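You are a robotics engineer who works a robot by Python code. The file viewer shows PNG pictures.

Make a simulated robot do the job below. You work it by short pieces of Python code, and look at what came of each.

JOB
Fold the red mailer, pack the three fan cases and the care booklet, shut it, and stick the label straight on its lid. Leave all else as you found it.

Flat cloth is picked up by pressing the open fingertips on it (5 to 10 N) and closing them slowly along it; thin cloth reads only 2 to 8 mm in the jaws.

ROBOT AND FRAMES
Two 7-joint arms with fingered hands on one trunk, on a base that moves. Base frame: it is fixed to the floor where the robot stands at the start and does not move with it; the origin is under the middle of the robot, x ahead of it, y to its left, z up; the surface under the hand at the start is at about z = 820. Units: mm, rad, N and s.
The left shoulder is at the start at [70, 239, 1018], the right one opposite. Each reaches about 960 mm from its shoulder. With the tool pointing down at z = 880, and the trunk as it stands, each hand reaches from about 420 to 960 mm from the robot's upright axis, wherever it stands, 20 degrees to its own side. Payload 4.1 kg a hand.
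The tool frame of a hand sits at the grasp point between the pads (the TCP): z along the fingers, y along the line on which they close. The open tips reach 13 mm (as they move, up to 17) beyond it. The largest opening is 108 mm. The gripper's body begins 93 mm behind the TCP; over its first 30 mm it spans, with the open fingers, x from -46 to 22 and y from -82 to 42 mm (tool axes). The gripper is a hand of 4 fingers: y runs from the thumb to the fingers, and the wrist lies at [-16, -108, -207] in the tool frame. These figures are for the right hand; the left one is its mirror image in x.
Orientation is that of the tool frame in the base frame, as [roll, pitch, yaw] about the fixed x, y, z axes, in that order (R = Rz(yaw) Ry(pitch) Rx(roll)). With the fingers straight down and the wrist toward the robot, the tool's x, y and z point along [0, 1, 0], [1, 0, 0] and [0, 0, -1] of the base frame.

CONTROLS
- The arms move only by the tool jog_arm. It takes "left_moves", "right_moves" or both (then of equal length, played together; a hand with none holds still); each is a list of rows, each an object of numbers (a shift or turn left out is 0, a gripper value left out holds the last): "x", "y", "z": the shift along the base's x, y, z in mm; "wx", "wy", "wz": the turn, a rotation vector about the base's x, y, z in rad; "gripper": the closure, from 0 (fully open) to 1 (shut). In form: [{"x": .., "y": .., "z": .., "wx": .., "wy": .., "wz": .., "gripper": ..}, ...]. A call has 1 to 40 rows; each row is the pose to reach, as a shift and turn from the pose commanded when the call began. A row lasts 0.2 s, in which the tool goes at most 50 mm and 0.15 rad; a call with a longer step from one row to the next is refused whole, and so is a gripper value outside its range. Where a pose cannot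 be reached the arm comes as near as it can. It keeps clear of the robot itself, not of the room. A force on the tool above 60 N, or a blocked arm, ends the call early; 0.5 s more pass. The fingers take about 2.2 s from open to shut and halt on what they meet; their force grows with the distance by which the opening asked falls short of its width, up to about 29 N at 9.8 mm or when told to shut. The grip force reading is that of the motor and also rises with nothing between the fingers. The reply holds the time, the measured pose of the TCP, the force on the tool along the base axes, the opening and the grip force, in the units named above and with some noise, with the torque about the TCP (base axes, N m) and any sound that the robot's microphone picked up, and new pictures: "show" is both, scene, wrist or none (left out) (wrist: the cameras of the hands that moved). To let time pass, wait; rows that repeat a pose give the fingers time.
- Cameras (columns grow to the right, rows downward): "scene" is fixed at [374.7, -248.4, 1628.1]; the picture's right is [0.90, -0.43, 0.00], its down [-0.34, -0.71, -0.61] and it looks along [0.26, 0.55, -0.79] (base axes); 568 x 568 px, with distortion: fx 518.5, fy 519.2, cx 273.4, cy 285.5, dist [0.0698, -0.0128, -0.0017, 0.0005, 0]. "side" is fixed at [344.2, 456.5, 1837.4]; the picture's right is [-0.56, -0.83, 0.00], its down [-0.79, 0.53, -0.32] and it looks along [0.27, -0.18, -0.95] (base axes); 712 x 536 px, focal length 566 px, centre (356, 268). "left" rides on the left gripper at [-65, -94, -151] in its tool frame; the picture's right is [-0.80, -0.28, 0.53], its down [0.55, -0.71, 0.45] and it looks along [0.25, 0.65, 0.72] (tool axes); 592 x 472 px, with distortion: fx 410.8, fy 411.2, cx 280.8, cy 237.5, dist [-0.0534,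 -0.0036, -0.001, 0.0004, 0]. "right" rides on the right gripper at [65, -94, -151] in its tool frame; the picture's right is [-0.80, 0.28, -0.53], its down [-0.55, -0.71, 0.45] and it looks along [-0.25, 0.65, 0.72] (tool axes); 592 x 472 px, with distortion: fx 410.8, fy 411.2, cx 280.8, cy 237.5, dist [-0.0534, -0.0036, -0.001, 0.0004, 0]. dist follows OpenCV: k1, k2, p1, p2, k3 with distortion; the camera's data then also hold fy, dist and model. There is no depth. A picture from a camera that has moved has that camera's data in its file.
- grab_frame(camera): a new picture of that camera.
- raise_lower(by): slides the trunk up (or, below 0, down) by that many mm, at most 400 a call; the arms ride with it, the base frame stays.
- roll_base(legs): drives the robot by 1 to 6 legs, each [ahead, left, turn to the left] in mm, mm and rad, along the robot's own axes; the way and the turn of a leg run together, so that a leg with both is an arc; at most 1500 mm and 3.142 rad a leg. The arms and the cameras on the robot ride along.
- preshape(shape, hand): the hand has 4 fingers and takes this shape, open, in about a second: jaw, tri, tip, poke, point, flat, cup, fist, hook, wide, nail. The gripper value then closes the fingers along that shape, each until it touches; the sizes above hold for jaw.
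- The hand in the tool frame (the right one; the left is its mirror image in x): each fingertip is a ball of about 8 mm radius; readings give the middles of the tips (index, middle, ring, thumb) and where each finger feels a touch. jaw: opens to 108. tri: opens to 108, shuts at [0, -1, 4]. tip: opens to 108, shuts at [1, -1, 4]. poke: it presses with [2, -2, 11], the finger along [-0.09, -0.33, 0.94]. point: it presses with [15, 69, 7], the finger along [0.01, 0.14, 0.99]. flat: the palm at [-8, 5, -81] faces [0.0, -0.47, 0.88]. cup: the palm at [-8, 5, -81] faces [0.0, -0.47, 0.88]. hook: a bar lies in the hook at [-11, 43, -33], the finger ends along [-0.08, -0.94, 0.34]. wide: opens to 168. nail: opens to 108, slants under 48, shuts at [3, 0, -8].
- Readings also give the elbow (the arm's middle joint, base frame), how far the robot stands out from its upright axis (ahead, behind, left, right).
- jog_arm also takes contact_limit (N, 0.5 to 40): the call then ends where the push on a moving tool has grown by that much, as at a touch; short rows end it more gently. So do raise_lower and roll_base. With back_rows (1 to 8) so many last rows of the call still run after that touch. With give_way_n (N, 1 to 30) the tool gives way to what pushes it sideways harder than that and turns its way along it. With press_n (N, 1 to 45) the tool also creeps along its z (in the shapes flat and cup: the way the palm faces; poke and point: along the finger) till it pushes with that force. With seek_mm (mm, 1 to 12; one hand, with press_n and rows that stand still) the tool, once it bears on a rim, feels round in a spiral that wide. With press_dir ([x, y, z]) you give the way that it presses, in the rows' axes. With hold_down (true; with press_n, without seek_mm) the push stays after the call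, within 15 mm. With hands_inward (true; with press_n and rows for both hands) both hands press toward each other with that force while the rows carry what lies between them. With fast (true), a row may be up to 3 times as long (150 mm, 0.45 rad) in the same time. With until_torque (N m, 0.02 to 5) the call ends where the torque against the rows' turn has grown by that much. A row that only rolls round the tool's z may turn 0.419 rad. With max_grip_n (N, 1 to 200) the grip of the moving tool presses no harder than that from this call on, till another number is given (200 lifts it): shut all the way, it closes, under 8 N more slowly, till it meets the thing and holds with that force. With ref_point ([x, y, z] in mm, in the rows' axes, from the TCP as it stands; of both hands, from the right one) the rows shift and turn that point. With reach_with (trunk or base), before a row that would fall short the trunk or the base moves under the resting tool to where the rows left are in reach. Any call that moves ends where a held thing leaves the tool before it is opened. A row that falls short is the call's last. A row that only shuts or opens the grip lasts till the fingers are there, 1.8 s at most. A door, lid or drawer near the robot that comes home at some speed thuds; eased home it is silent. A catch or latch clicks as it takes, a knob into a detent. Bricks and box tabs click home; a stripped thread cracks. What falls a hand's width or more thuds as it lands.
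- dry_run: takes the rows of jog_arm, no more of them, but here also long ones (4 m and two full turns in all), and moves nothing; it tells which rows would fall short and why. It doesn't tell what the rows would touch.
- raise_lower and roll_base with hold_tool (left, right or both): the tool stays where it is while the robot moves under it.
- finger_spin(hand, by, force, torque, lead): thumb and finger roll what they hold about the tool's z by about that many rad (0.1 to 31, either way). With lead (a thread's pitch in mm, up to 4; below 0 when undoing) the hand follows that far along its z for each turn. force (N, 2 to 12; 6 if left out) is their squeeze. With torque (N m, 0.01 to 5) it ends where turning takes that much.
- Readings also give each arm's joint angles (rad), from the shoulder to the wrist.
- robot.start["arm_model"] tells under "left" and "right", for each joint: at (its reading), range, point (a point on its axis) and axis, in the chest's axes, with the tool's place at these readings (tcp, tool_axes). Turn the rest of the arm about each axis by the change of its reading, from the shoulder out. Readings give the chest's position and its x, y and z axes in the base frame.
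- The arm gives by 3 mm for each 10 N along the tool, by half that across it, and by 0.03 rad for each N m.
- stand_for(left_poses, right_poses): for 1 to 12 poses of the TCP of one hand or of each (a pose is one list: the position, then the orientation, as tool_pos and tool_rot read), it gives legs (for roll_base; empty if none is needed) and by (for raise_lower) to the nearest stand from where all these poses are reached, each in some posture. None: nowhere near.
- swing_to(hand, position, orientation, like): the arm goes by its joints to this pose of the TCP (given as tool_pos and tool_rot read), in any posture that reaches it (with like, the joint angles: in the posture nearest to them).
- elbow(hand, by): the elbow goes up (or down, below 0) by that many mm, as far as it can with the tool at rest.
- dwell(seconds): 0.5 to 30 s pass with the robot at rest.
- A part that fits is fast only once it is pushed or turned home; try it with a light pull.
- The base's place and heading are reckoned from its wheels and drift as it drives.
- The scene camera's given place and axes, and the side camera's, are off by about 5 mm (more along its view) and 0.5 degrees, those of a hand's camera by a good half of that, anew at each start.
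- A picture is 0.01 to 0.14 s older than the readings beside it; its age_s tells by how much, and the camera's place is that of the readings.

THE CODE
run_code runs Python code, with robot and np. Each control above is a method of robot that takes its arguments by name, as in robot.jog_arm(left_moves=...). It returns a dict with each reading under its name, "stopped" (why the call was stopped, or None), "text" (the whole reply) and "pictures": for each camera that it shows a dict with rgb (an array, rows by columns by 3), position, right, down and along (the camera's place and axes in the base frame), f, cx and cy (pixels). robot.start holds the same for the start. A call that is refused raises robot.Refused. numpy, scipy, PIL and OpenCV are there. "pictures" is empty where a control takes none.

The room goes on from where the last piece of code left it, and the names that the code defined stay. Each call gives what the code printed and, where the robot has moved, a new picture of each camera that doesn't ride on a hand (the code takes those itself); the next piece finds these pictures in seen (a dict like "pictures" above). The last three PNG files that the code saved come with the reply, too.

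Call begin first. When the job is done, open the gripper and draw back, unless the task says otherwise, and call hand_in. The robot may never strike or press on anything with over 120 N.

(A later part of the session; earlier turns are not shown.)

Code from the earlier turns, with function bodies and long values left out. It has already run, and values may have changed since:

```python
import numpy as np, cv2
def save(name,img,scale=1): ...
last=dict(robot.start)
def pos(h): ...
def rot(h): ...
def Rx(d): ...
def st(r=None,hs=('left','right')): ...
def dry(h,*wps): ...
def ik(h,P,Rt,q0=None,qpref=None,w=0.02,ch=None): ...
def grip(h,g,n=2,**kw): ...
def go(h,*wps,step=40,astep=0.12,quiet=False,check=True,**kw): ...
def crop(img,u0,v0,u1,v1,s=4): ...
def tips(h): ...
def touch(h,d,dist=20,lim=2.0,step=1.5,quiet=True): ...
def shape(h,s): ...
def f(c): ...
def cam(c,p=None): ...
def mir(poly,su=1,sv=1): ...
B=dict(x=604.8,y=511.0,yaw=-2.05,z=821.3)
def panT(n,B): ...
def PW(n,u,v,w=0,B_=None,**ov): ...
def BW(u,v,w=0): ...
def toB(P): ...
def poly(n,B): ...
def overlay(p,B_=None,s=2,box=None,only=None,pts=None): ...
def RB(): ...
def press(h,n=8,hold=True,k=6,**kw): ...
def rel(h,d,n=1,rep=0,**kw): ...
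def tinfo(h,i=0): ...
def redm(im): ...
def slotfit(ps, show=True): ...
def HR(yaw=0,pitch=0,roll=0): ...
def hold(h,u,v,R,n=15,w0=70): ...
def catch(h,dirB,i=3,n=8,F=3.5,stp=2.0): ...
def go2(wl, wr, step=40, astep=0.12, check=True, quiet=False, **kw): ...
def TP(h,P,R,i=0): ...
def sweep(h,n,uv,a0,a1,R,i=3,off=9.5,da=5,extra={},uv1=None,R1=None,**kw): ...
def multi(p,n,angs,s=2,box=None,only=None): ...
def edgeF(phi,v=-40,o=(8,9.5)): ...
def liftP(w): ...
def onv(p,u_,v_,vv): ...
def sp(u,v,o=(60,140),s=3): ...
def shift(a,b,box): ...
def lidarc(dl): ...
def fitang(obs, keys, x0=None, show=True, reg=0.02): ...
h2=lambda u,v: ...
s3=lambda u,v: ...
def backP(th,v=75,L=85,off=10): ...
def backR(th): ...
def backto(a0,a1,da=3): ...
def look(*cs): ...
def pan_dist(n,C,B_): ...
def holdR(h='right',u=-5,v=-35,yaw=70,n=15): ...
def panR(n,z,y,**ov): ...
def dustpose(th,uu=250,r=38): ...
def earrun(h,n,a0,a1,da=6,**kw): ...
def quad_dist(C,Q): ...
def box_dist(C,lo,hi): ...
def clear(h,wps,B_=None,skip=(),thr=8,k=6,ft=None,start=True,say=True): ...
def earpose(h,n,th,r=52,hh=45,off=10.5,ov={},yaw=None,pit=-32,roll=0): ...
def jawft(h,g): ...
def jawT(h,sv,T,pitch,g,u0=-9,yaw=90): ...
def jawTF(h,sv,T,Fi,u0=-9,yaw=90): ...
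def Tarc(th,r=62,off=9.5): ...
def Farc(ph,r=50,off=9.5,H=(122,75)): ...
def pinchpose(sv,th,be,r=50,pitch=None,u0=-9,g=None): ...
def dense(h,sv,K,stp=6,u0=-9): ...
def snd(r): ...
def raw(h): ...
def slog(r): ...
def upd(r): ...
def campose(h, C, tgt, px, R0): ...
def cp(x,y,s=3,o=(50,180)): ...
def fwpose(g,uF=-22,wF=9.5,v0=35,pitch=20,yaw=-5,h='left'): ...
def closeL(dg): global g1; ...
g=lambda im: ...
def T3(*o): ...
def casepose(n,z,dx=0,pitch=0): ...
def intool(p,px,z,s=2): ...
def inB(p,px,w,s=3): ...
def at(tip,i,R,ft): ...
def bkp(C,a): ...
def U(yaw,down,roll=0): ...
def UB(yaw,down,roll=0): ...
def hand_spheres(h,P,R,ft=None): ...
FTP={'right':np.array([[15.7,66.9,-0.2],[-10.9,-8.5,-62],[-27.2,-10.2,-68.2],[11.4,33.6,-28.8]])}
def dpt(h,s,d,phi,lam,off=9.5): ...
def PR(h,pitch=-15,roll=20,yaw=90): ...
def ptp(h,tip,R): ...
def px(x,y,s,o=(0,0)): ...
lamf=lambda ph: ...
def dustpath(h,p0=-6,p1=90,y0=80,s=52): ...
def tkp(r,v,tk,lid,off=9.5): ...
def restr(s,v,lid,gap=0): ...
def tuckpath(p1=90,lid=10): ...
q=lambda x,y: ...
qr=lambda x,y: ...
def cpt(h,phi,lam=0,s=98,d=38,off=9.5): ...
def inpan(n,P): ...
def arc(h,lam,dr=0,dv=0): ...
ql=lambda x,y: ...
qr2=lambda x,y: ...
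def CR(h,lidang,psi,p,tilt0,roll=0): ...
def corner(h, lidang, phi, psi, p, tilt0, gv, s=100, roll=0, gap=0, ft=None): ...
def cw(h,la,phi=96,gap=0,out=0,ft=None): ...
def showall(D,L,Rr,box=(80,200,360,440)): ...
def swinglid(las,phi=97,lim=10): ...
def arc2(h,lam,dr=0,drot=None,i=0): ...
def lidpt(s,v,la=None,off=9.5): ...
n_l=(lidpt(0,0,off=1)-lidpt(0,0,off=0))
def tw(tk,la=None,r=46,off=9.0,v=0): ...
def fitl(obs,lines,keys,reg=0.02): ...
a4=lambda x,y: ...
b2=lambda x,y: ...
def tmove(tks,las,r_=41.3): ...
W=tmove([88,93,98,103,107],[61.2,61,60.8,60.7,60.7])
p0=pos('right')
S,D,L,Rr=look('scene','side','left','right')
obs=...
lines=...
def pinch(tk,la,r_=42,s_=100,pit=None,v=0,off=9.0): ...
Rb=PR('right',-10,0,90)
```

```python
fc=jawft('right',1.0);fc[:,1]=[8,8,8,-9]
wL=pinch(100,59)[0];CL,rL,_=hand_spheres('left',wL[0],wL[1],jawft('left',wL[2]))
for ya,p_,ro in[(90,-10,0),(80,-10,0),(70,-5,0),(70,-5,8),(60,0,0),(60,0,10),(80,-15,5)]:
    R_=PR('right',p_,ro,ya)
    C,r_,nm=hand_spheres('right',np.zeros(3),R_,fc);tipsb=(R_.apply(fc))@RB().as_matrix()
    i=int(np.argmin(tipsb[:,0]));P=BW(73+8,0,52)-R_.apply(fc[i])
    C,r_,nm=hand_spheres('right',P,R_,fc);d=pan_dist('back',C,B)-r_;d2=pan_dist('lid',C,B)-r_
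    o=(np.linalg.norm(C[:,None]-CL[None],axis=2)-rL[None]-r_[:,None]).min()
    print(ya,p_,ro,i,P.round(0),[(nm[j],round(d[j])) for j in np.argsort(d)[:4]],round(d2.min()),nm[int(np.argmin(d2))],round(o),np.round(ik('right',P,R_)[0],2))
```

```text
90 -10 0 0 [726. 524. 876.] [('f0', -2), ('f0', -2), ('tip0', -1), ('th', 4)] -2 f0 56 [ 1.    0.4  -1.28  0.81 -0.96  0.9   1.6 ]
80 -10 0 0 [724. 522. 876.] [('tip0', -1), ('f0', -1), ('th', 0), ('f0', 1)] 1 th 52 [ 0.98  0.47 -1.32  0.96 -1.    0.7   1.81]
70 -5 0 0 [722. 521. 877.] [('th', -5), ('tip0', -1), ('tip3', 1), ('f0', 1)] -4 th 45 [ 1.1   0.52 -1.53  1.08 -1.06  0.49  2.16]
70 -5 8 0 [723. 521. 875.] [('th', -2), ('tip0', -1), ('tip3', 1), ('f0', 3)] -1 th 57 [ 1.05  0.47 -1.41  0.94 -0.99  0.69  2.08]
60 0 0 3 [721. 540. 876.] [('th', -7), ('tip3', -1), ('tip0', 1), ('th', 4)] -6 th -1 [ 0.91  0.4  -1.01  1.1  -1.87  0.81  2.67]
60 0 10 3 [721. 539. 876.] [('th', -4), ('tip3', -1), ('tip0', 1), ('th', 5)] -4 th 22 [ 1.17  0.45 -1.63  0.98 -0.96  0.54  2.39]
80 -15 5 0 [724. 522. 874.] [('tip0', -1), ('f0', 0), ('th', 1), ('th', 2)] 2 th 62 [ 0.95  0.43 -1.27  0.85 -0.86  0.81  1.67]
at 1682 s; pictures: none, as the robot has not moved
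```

```python
Rb=PR('right',-12,12,84)
def bw(u,w,v=0): return (BW(u,v,w)-Rb.apply(fc[0]),Rb)
U1=(pos('right')+n_l*45+RB().apply([0,-20,20]),rot('right'))
clear('right',[U1],ft=FTP['right'])
clear('right',[U1,bw(105,150),bw(100,52),bw(83,52)],ft=fc,start=False,thr=6)
dry('right',U1,bw(105,150),bw(100,52),bw(81,52))
r=go('right',U1,step=20)
shape('right','jaw');grip('right',1.0,3,max_grip_n=8);upd(robot.dwell(seconds=1.0));print(last['right_fingertips'])
fc=np.array(last['right_fingertips'],float)
r=go('right',bw(105,150),bw(98,80),step=20)
r=go('right',bw(96,52),step=8,contact_limit=3)
if not r['stopped']:
    r=touch('right',RB().apply([-1,0,0]),16,lim=1.0,step=1.0);print(r['stopped'],last['right_touch'],toB(tips('right')).round(1))
r=go('left',(pos('left')+np.array([20,0,70.]),HR(-5,-25,0)),step=25)
shape('left','jaw');grip('left',0.39,3)
S,D,L,Rr=look('scene','side','left','right');st();print(last['right_touch'],last['left_fingertips'])
save('a.png',np.hstack([overlay(L,s=1.5,only=('lid','front','tuck')),overlay(Rr,s=1.5,only=('lid','back','sR','tuck'))]),1)
```

```text
clear right {'lid': (0.5, 'tip0', 0.0)}
clear right {'back': (1.1, 'tip0', 3.0), 'lid': (5.4, 'f0', 3.0)}
every row is in reach
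right fingertips at the last pose, as now bent (base frame): [[714.0, 588.0, 892.0], [748.0, 502.0, 929.0], [765.0, 498.0, 932.0], [722.0, 550.0, 912.0]]
t 1682.9 stopped: None sound: []
  right [694.  430.4 984.2] [171.9 -12.1 179. ] F [0.7, 0.3, 0.1] gap 0.0 gf 0.0
[[7.9, 13.9, 3.6], [-9.0, 3.4, 4.3], [-26.9, 3.9, 0.6], [2.1, -8.5, 3.8]]
t 1694.8 stopped: None sound: []
  right [740.2 519.4 900.8] [167.8 -11.5 179.6] F [-0.9, -1.1, 0.4] gap 0.0 gf 8.1
t 1696.4 stopped: None sound: []
  right [738.6 517.9 872.4] [ 167.6  -11.7 -179.6] F [0.6, -0.3, -0.6] gap 0.0 gf 7.9
None None [[ 79.5  -5.5  49.3]
 [ 96.6 -11.   45.9]
 [113.3 -11.8  46.2]
 [ 84.4 -16.7  47.8]]
t 1701.4 stopped: None sound: []
  left [ 467.   557.5 1020.3] [155.7   0.   88.6] F [-0.5, 0.1, 0.4] gap 0.1 gf 0.0
t 1705.7 stopped: None sound: []
  left [ 467.   557.8 1020.2] [155.3   0.   88.6] F [-0.4, 0.9, 0.5] gap 64.9 gf 0.0
  right [722.7 517.8 872.8] [ 167.6  -11.7 -179.7] F [1.0, 0.1, 0.1] gap 0.0 gf 8.4
None [[-8.9, 41.0, 3.2], [9.5, 40.9, 3.9], [27.9, 41.1, -0.1], [3.4, -39.6, 2.6]]
at 1706 s; pictures: scene, side, a.png
```

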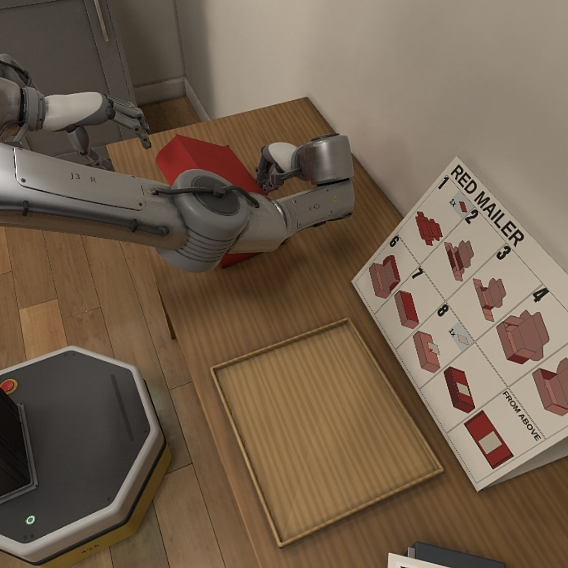

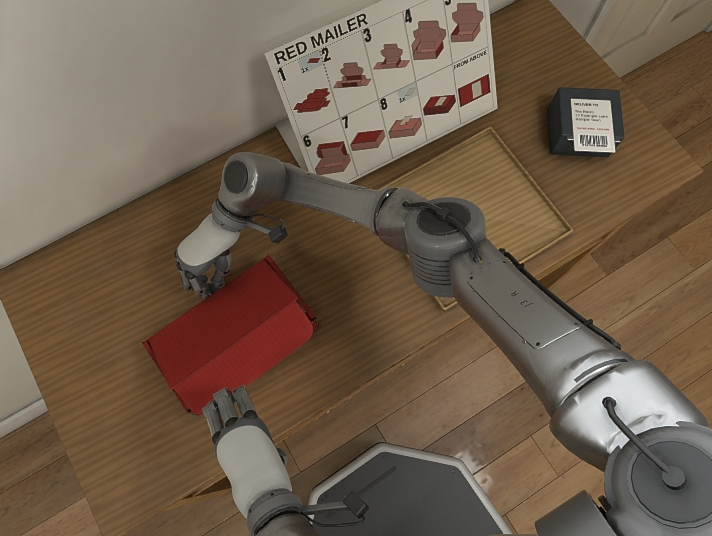

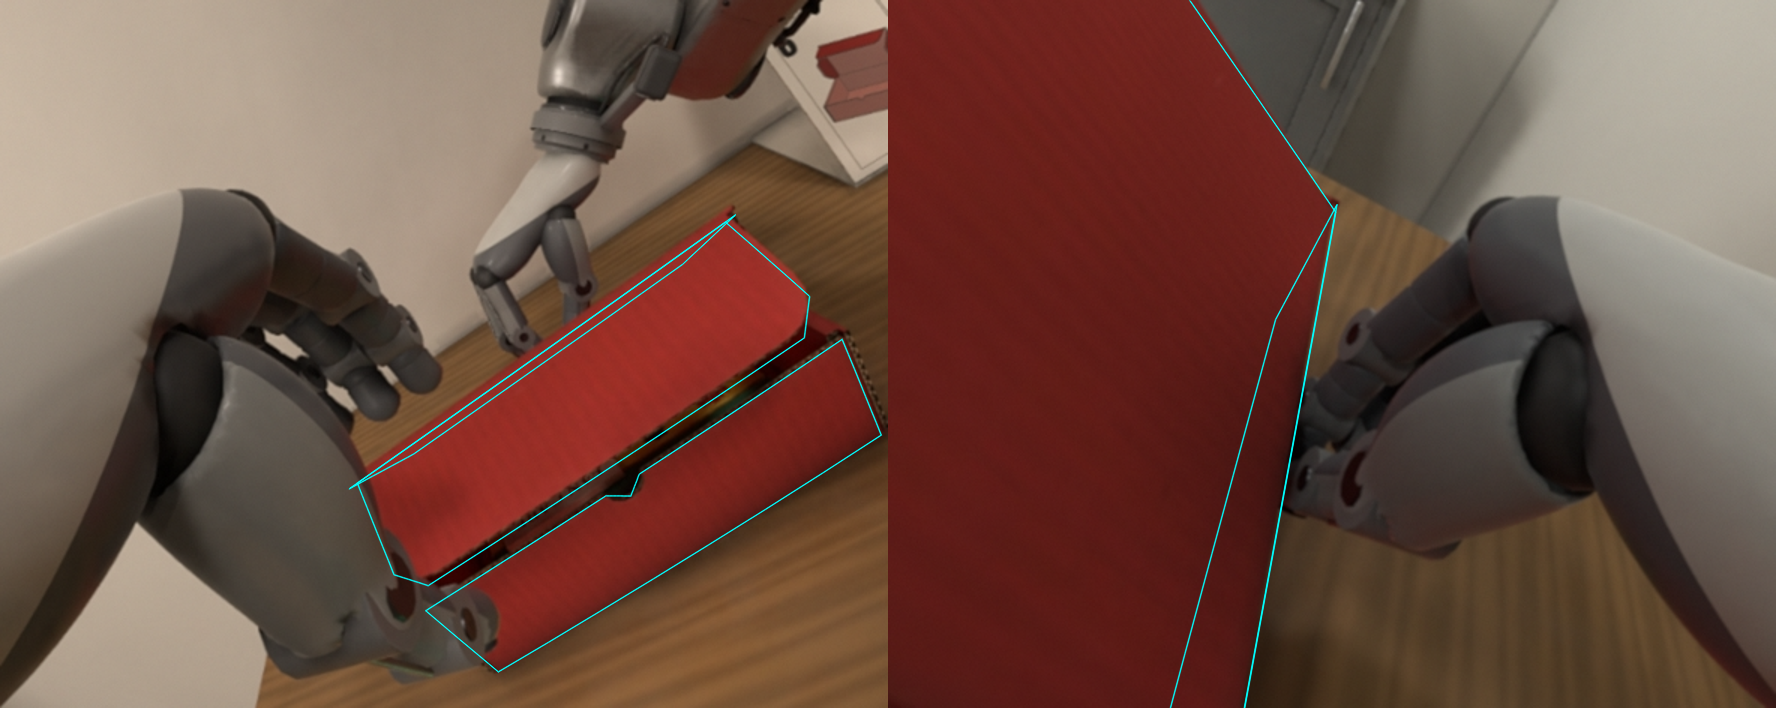

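```python
grip('left',0.5,3);upd(robot.dwell(seconds=0.6));FL=np.array(last['left_fingertips'],float);print(FL)
B['lid']=57.8;B['x']=635.8
def pinch2(tk,la,gap=0,r_=42,v=-3,off=8.5):
    t=tkp(r_,v,tk,la,off);best=None
    Rm,t0=panT('lid',{**B,'lid':la})
    for p_ in np.arange(-60,20,0.25):
        R=HR(0,p_,0);P=t-R.apply(FL[3]);loc=(P+R.apply(FL[:3])-t0)@Rm
        e=abs(loc[:,2].max()+8.5+gap)
        if best is None or e<best[0]: best=(e,P,R,p_,loc[0,0]-144.5)
    return (best[1],best[2]),best[3],best[4]
for tk,la,gp in((58,57.8,4),(70,57.8,4),(85,57.8,4),(100,57.8,3),(108,57.8,1),(107,62,0),(104,66,0),(101,69,0)):
    w,p_,s_=pinch2(tk,la,gp)
    print(tk,la,p_,round(s_),w[0].round(0),clear('left',[w],{**B,'lid':la,'tuck':max(tk,62)},ft=FL,start=False,say=False,thr=10))
w0=pinch2(55,57.8,6)[0];wup=(w0[0]+np.array([0,0,45.]),w0[1])
clear('left',[wup,w0],ft=FL)
dry('left',wup,w0,pinch2(108,58,1)[0],pinch2(101,69)[0])
r=go('left',wup,step=20);r=go('left',w0,step=6,contact_limit=2)
S,D,L,Rr=look('scene','side','left','right');st();print(last['right_touch'],last['left_touch'])
save('a.png',overlay(L,s=2,only=('lid','front','tuck')),1)
```

```text
[[ -8.9  35.3   3.8]
 [ 10.6  35.7   4.1]
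 [ 27.1  36.3   0.4]
 [  3.8 -35.    3.1]]
58 57.8 -5.75 114 [585. 517. 968.] {'lid': (3.0, 'tip0', 0.0), 'tuck': (1.9, 'tip3', 0.0)}
70 57.8 -11.75 112 [587. 517. 963.] {'lid': (3.1, 'tip0', 1.0), 'tuck': (-1.0, 'tip3', 1.0)}
85 57.8 -17.0 107 [592. 517. 956.] {'lid': (2.9, 'tip0', 0.0), 'tuck': (-1.0, 'tip3', 1.0)}
100 57.8 -18.0 96 [600. 518. 949.] {'lid': (2.0, 'tip0', 1.0), 'tuck': (-1.0, 'tip3', 0.0)}
108 57.8 -15.25 88 [606. 518. 945.] {'lid': (0.1, 'tip0', 1.0), 'tuck': (-1.0, 'tip3', 0.0)}
107 62 -18.25 88 [602. 518. 937.] {'lid': (-1.0, 'tip0', 1.0), 'tuck': (-1.0, 'tip3', 1.0)}
104 66 -22.5 90 [597. 518. 930.] {'lid': (-1.0, 'tip0', 0.0), 'tuck': (-1.0, 'tip3', 0.0)}
101 69 -25.5 92 [593. 517. 925.] {'front': (5.1, 'tip3', 1.0), 'lid': (-1.0, 'tip0', 1.0), 'tuck': (-1.0, 'tip3', 0.0)}
clear left {'lid': (5.1, 'tip0', 2.0), 'tuck': (4.3, 'tip3', 2.0)}
every row is in reach
left fingertips at the last pose, as now bent (base frame): [[625.0, 511.0, 938.0], [624.0, 529.0, 938.0], [622.0, 546.0, 942.0], [561.0, 518.0, 908.0]]
t 1712.5 stopped: None sound: []
  left [ 583.2  515.6 1018.1] [173.7   0.1  93.4] F [-1.0, -0.2, 0.0] gap 54.3 gf 0.2
t 1715.0 stopped: None sound: []
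  left [585.1 516.4 968.3] [173.5   0.1  93.5] F [-0.6, -0.1, 0.1] gap 54.3 gf 0.2
t 1715.6 stopped: None sound: []
  left [585.1 516.5 968.5] [173.4   0.1  93.5] F [-0.1, -1.7, 0.4] gap 54.3 gf 0.0
  right [723.6 517.8 872.2] [ 167.6  -11.7 -179.7] F [0.9, 0.0, 1.0] gap 0.0 gf 8.1
None None
at 1716 s; pictures: scene, side, a.png
```

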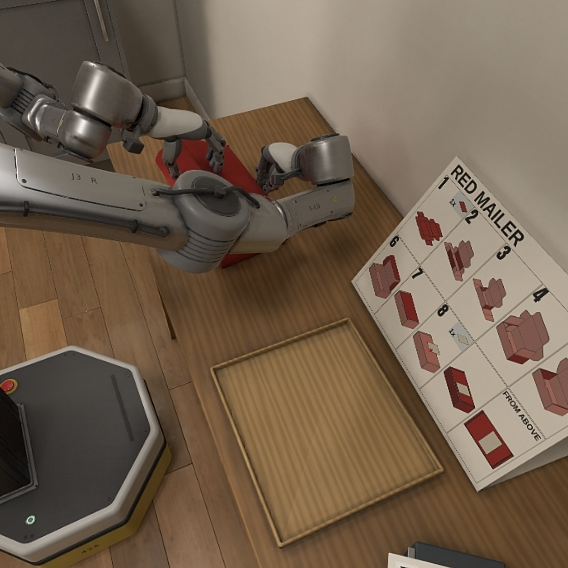

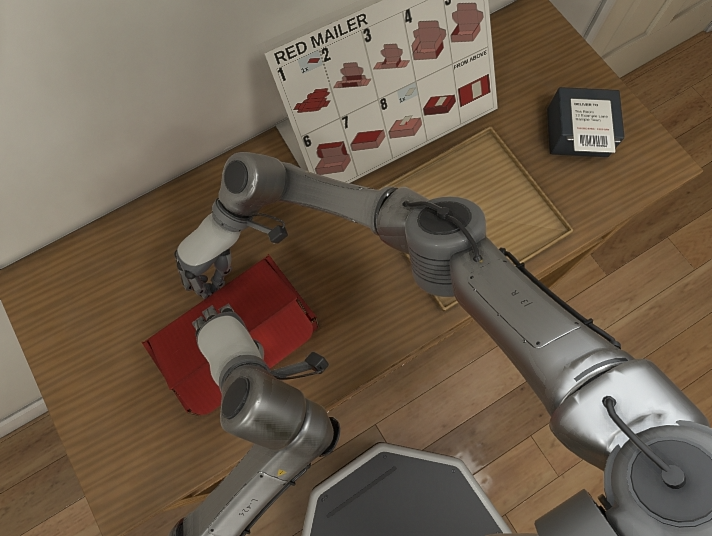

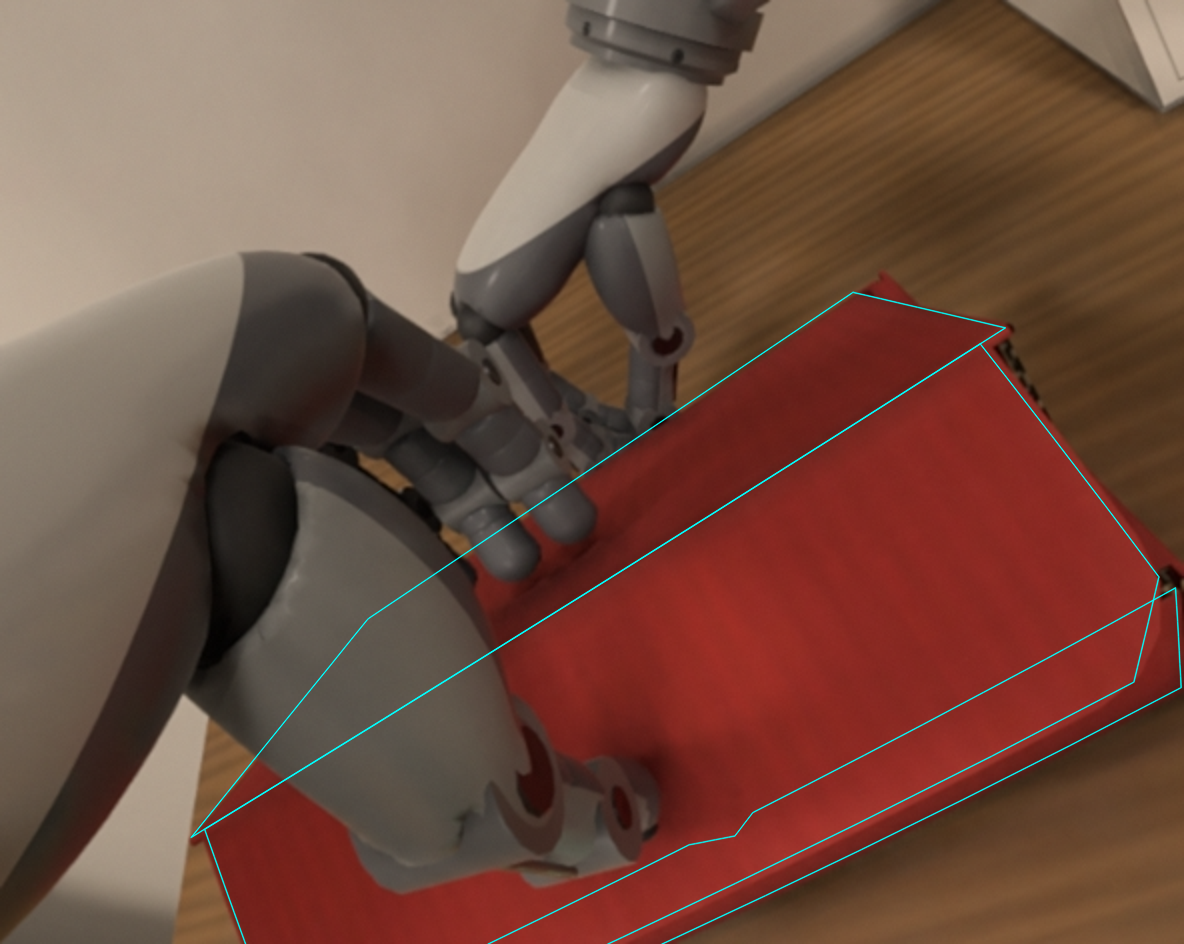

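```python
W=[pinch2(t,57.3,4)[0] for t in(62,68,74,80,86,92,96)]
r=go('left',*W,step=3,astep=0.03,contact_limit=9)
B['tuck']=92
S,D,L,Rr=look('scene','side','left','right');st();print(last['left_mean force'],last['right_mean force'],last['left_touch'],last['right_touch'])
save('a.png',overlay(L,s=2,only=('lid','front','tuck')),1)
save('b.png',g(crop(L['rgb'],292,100,592,440,3)),1)
save('c.png',g(crop(D['rgb'],120,240,340,440,4)),1)
```

```text
t 1720.8 stopped: None sound: []
  left [596.2 519.1 952.6] [161.8   0.   93.7] F [-4.7, -0.6, 1.6] gap 54.9 gf 0.1
t 1721.4 stopped: None sound: []
  left [596.1 519.1 952.4] [161.8   0.   93.7] F [-3.3, 0.5, 1.8] gap 54.4 gf 0.0
  right [723.7 517.7 872.4] [ 167.6  -11.7 -179.7] F [2.7, 0.8, -0.2] gap 0.0 gf 8.6
[-3.91, 0.09, 1.95] [2.03, 0.17, -0.26] [None, None, None, [3.5, -31.0, 8.3]] None
at 1722 s; pictures: scene, side, a.png, b.png, c.png
```

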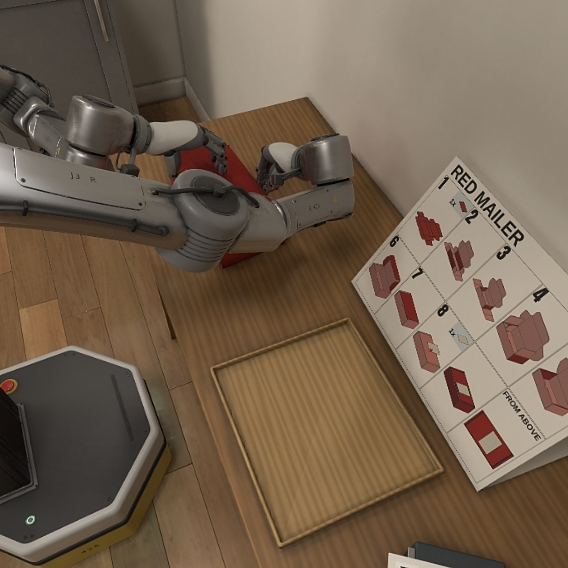

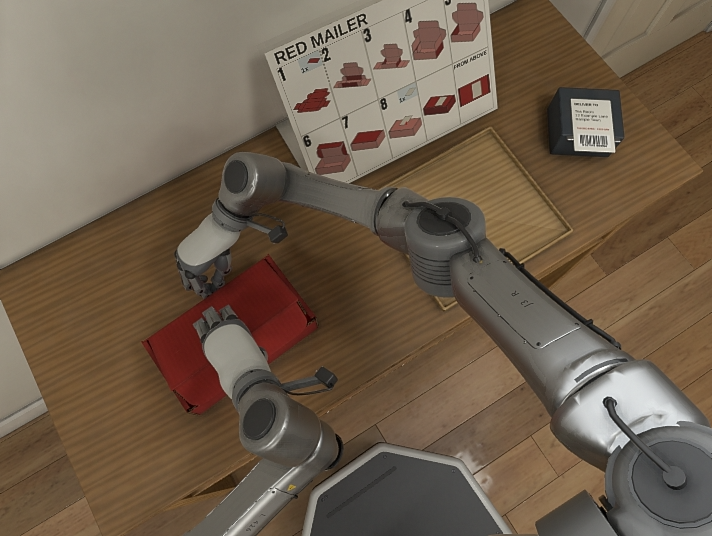

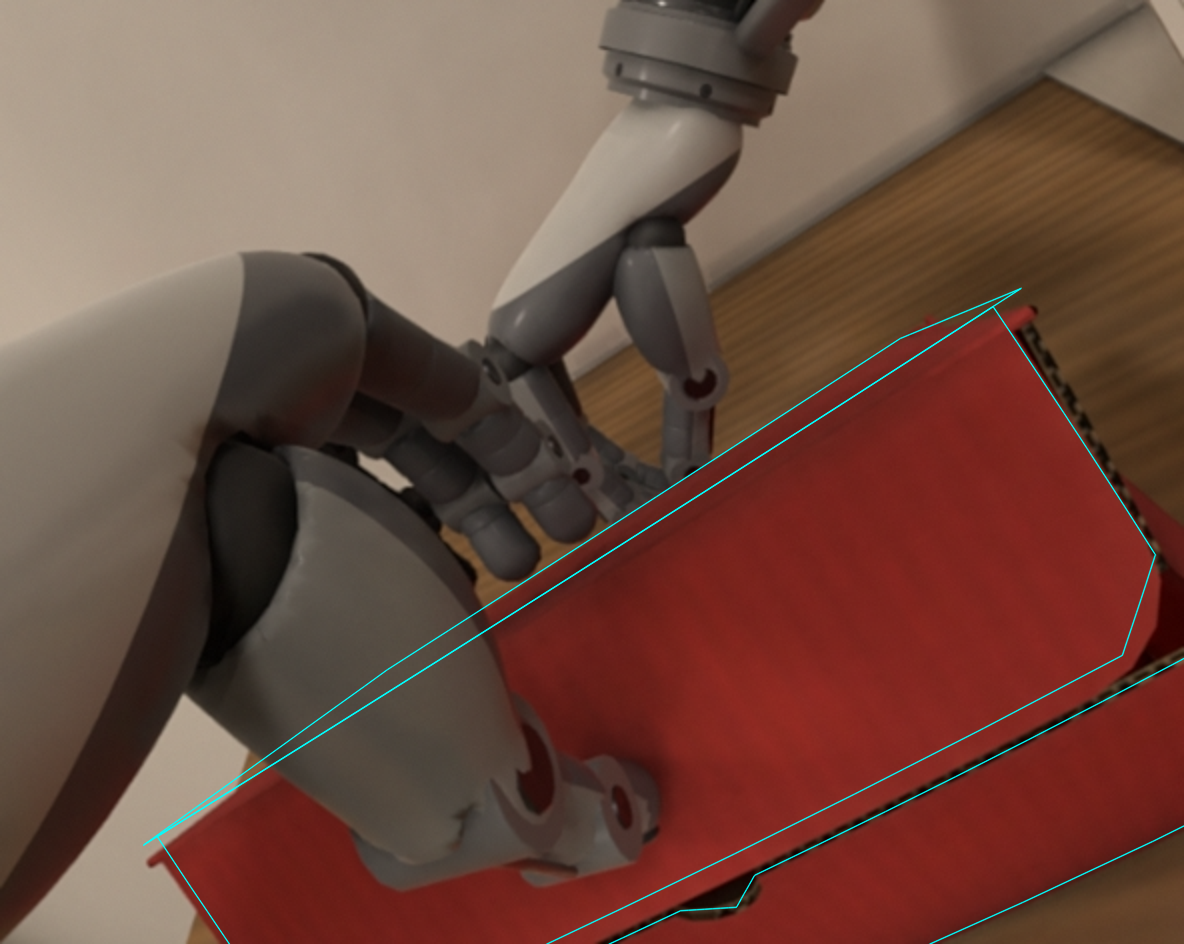

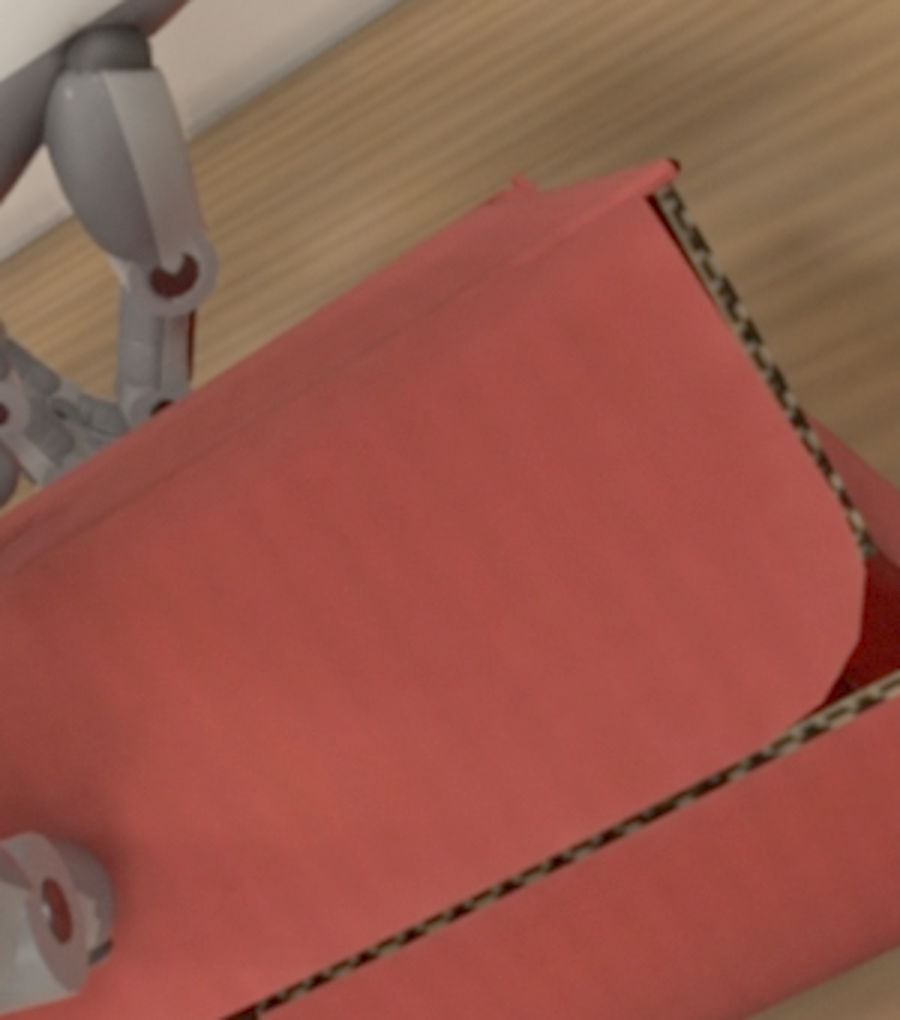

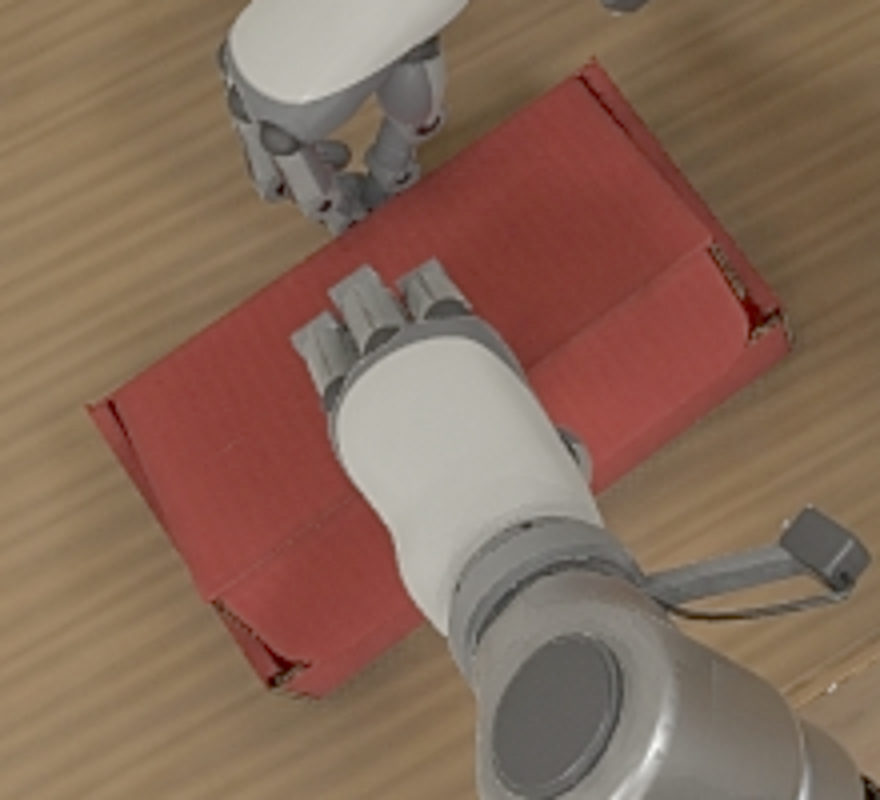

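```python
obs=[(L,'lid',284.5,-117.5,px(1033,313,2)),(L,'lid',284.5,117.5,px(150,862,2)),(L,'front',-135,0,px(722,912,2))]
lines=[(L,'tuck',(351.5,-98),(351.5,98),-1.5,px(950,773,2)),(L,'front',(-144.5,-125),(-144.5,125),0,px(1150,668,2))]
fitl(obs,lines,['lid','tuck'])
print('edge',toB(PW('tuck',351.5,0,-1.5)).round(1),'thumb in tuck',(inpan('tuck',tips('left')[3])-[284.5,0,0]).round(1),(inpan('lid',tips('left')[0])-[144.5,0,0]).round(1))
W=[pinch2(t,58,3,r_=41)[0] for t in(100,104,108,111)]
print([(w[0]-pos('left')).round(1) for w in W])
r=go('left',*W,step=2,astep=0.03,contact_limit=7)
B['tuck']=106
S,D,L,Rr=look('scene','side','left','right');st();print(last['left_mean force'],last['right_mean force'],last['left_touch'],last['right_touch'])
save('a.png',overlay(L,s=2,only=('lid','front','tuck')),1)
save('b.png',g(crop(L['rgb'],292,100,592,440,3)),1)
save('c.png',g(crop(D['rgb'],120,240,340,440,4)),1)
```

```text
{'lid': 59.82, 'tuck': 91.28} [ 1.6 -0.9  1.8 -0.5  7.  -2.6 -0.   3.5]
edge [-81.7   0.   88.1] thumb in tuck [37.9 -2.3 -8.6] [100.7 -14.1 -15.7]
[array([ 4.2, -1.2, -3.2]), array([ 6.7, -1.1, -4.7]), array([ 9.3, -0.9, -6.3]), array([11.4, -0.8, -7.5])]
t 1726.0 stopped: None sound: []
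  left [605.2 518.  945.8] [163.7  -0.3  93.7] F [-5.0, 0.2, 1.5] gap 54.2 gf 0.1
t 1726.7 stopped: None sound: []
  left [605.4 518.1 945.8] [163.7  -0.3  93.7] F [-5.2, 0.0, 1.0] gap 54.0 gf 0.0
  right [723.9 516.7 873.2] [ 167.6  -11.7 -179.7] F [3.8, 0.0, -1.3] gap 0.0 gf 7.9
[-4.68, 0.28, 1.52] [3.8, 0.03, 0.14] [None, None, None, [2.3, -29.4, 5.8]] None
at 1727 s; pictures: scene, side, a.png, b.png, c.png
```

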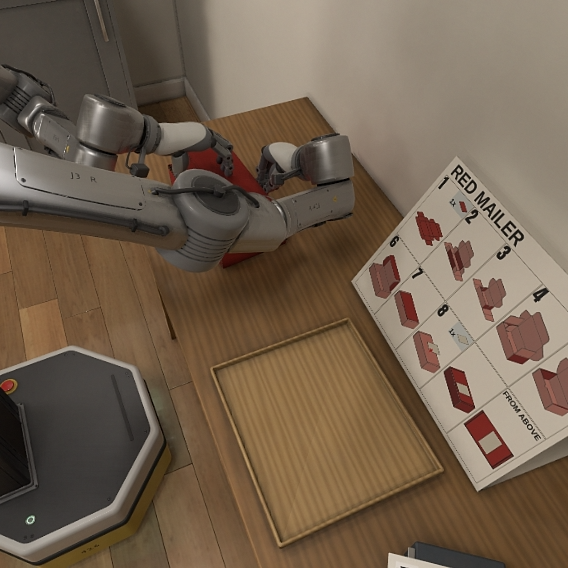

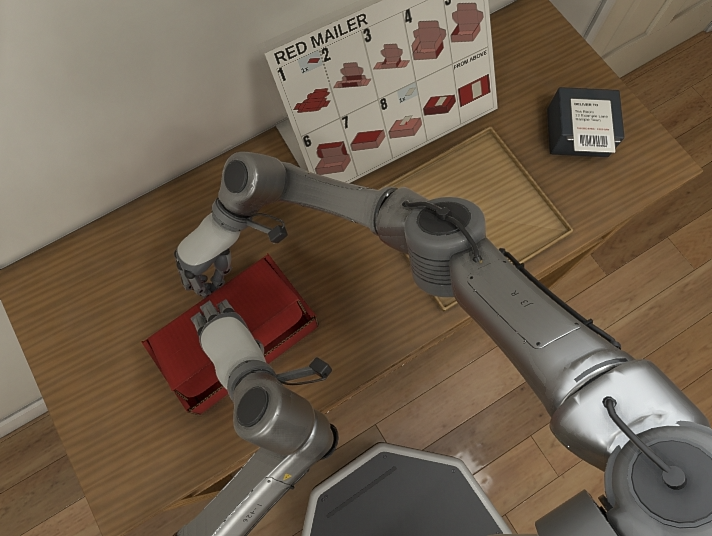

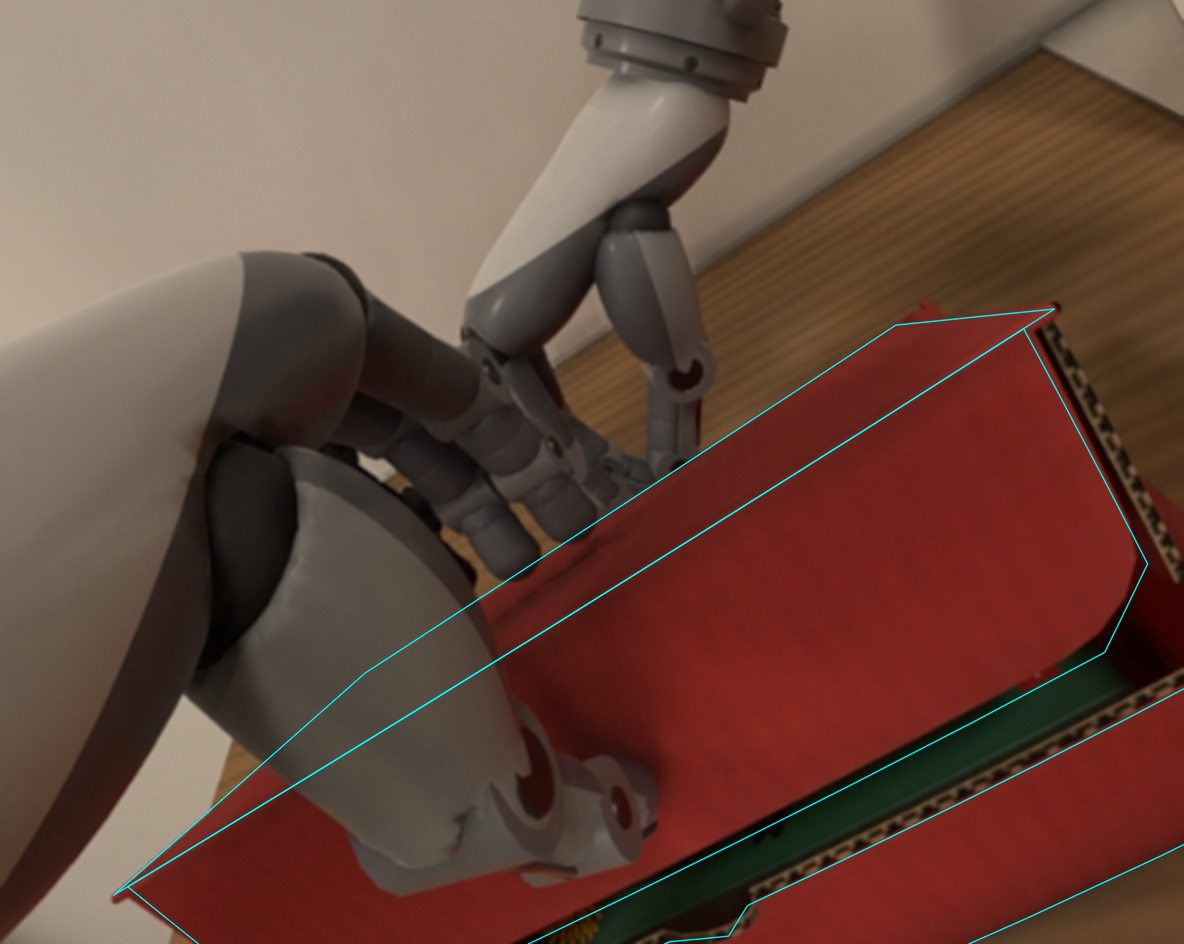

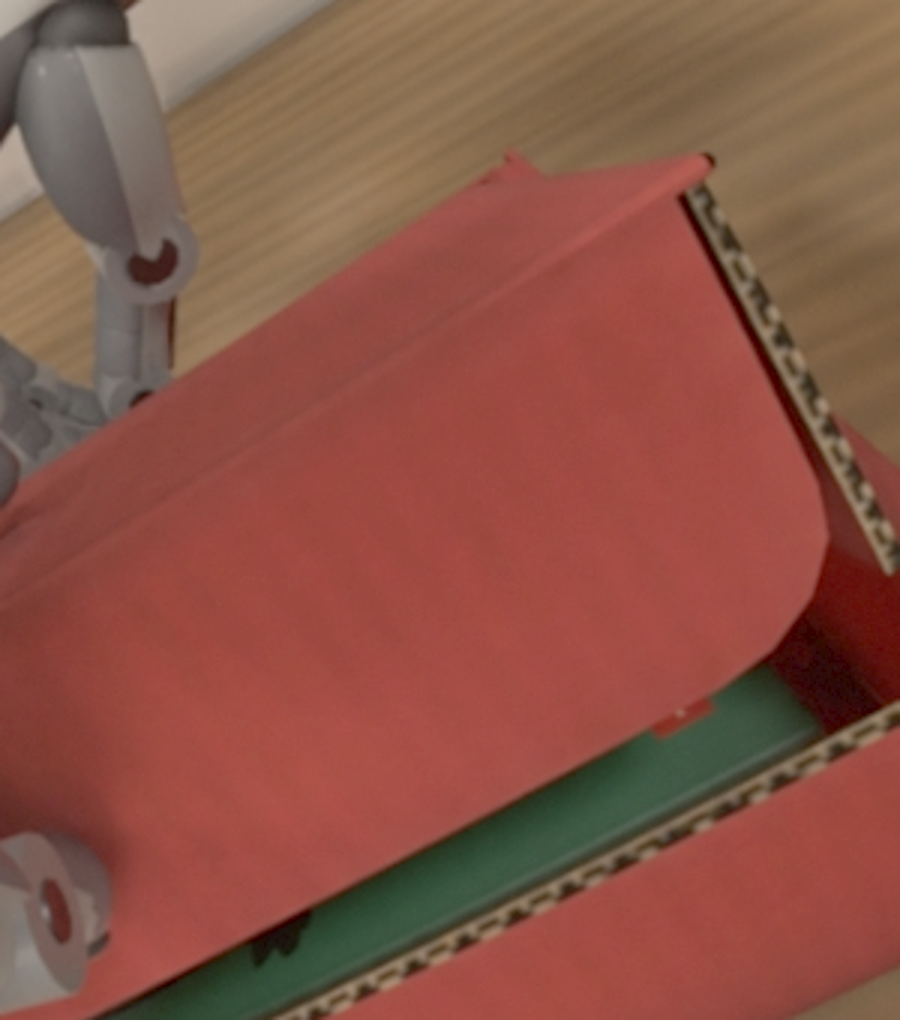

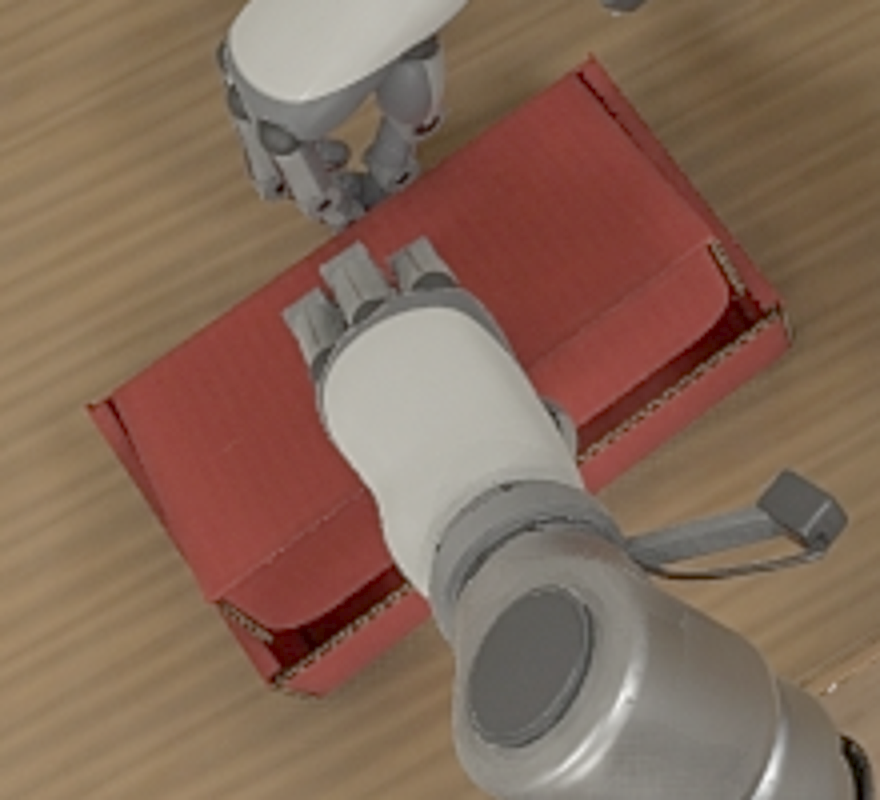

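```python
W=[pinch2(t,l,gp,r_=38)[0] for t,l,gp in((110,60.5,2),(109,62,0),(107.5,64,-0.5),(106,66,-0.5),(104,68.5,-0.5),(102,71,-0.5))]
print([(w[0]-pos('left')).round(1) for w in W],toB(tkp(38,0,102,71,8.5)))
r=go('left',*W,step=2.5,astep=0.03,contact_limit=10)
B['tuck']=100;B['lid']=70
S,D,L,Rr=look('scene','side','left','right');st();print(last['left_mean force'],last['right_mean force'],last['left_touch'],last['right_touch'])
save('a.png',overlay(L,s=2,only=('lid','front','tuck')),1)
save('c.png',g(crop(D['rgb'],120,240,340,440,4)),1)
```

```text
[array([ 0.8,  0.1, -4.6]), array([-0.6,  0.1, -8.3]), array([ -2.8,  -0.1, -11.9]), array([ -5.2,  -0.2, -15.1]), array([ -7.9,  -0.4, -19.5]), array([-10.5,  -0.6, -23.9])] [-72.53298248   0.          84.34908263]
t 1732.3 stopped: None sound: []
  left [597.  517.6 923.6] [157.7   0.1  93.4] F [-1.6, -1.2, 3.4] gap 55.1 gf 0.0
t 1732.9 stopped: None sound: []
  left [597.  517.3 923.6] [157.5   0.1  93.4] F [-2.0, -1.5, 2.7] gap 54.8 gf 0.1
  right [723.5 516.8 873.2] [ 167.6  -11.7 -179.7] F [3.0, -0.7, -0.2] gap 0.0 gf 7.6
[-0.93, -1.18, 2.67] [3.22, 0.19, -0.06] [None, [7.4, 32.9, 12.4], None, [3.4, -28.6, 5.7]] None
at 1733 s; pictures: scene, side, a.png, c.png
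```

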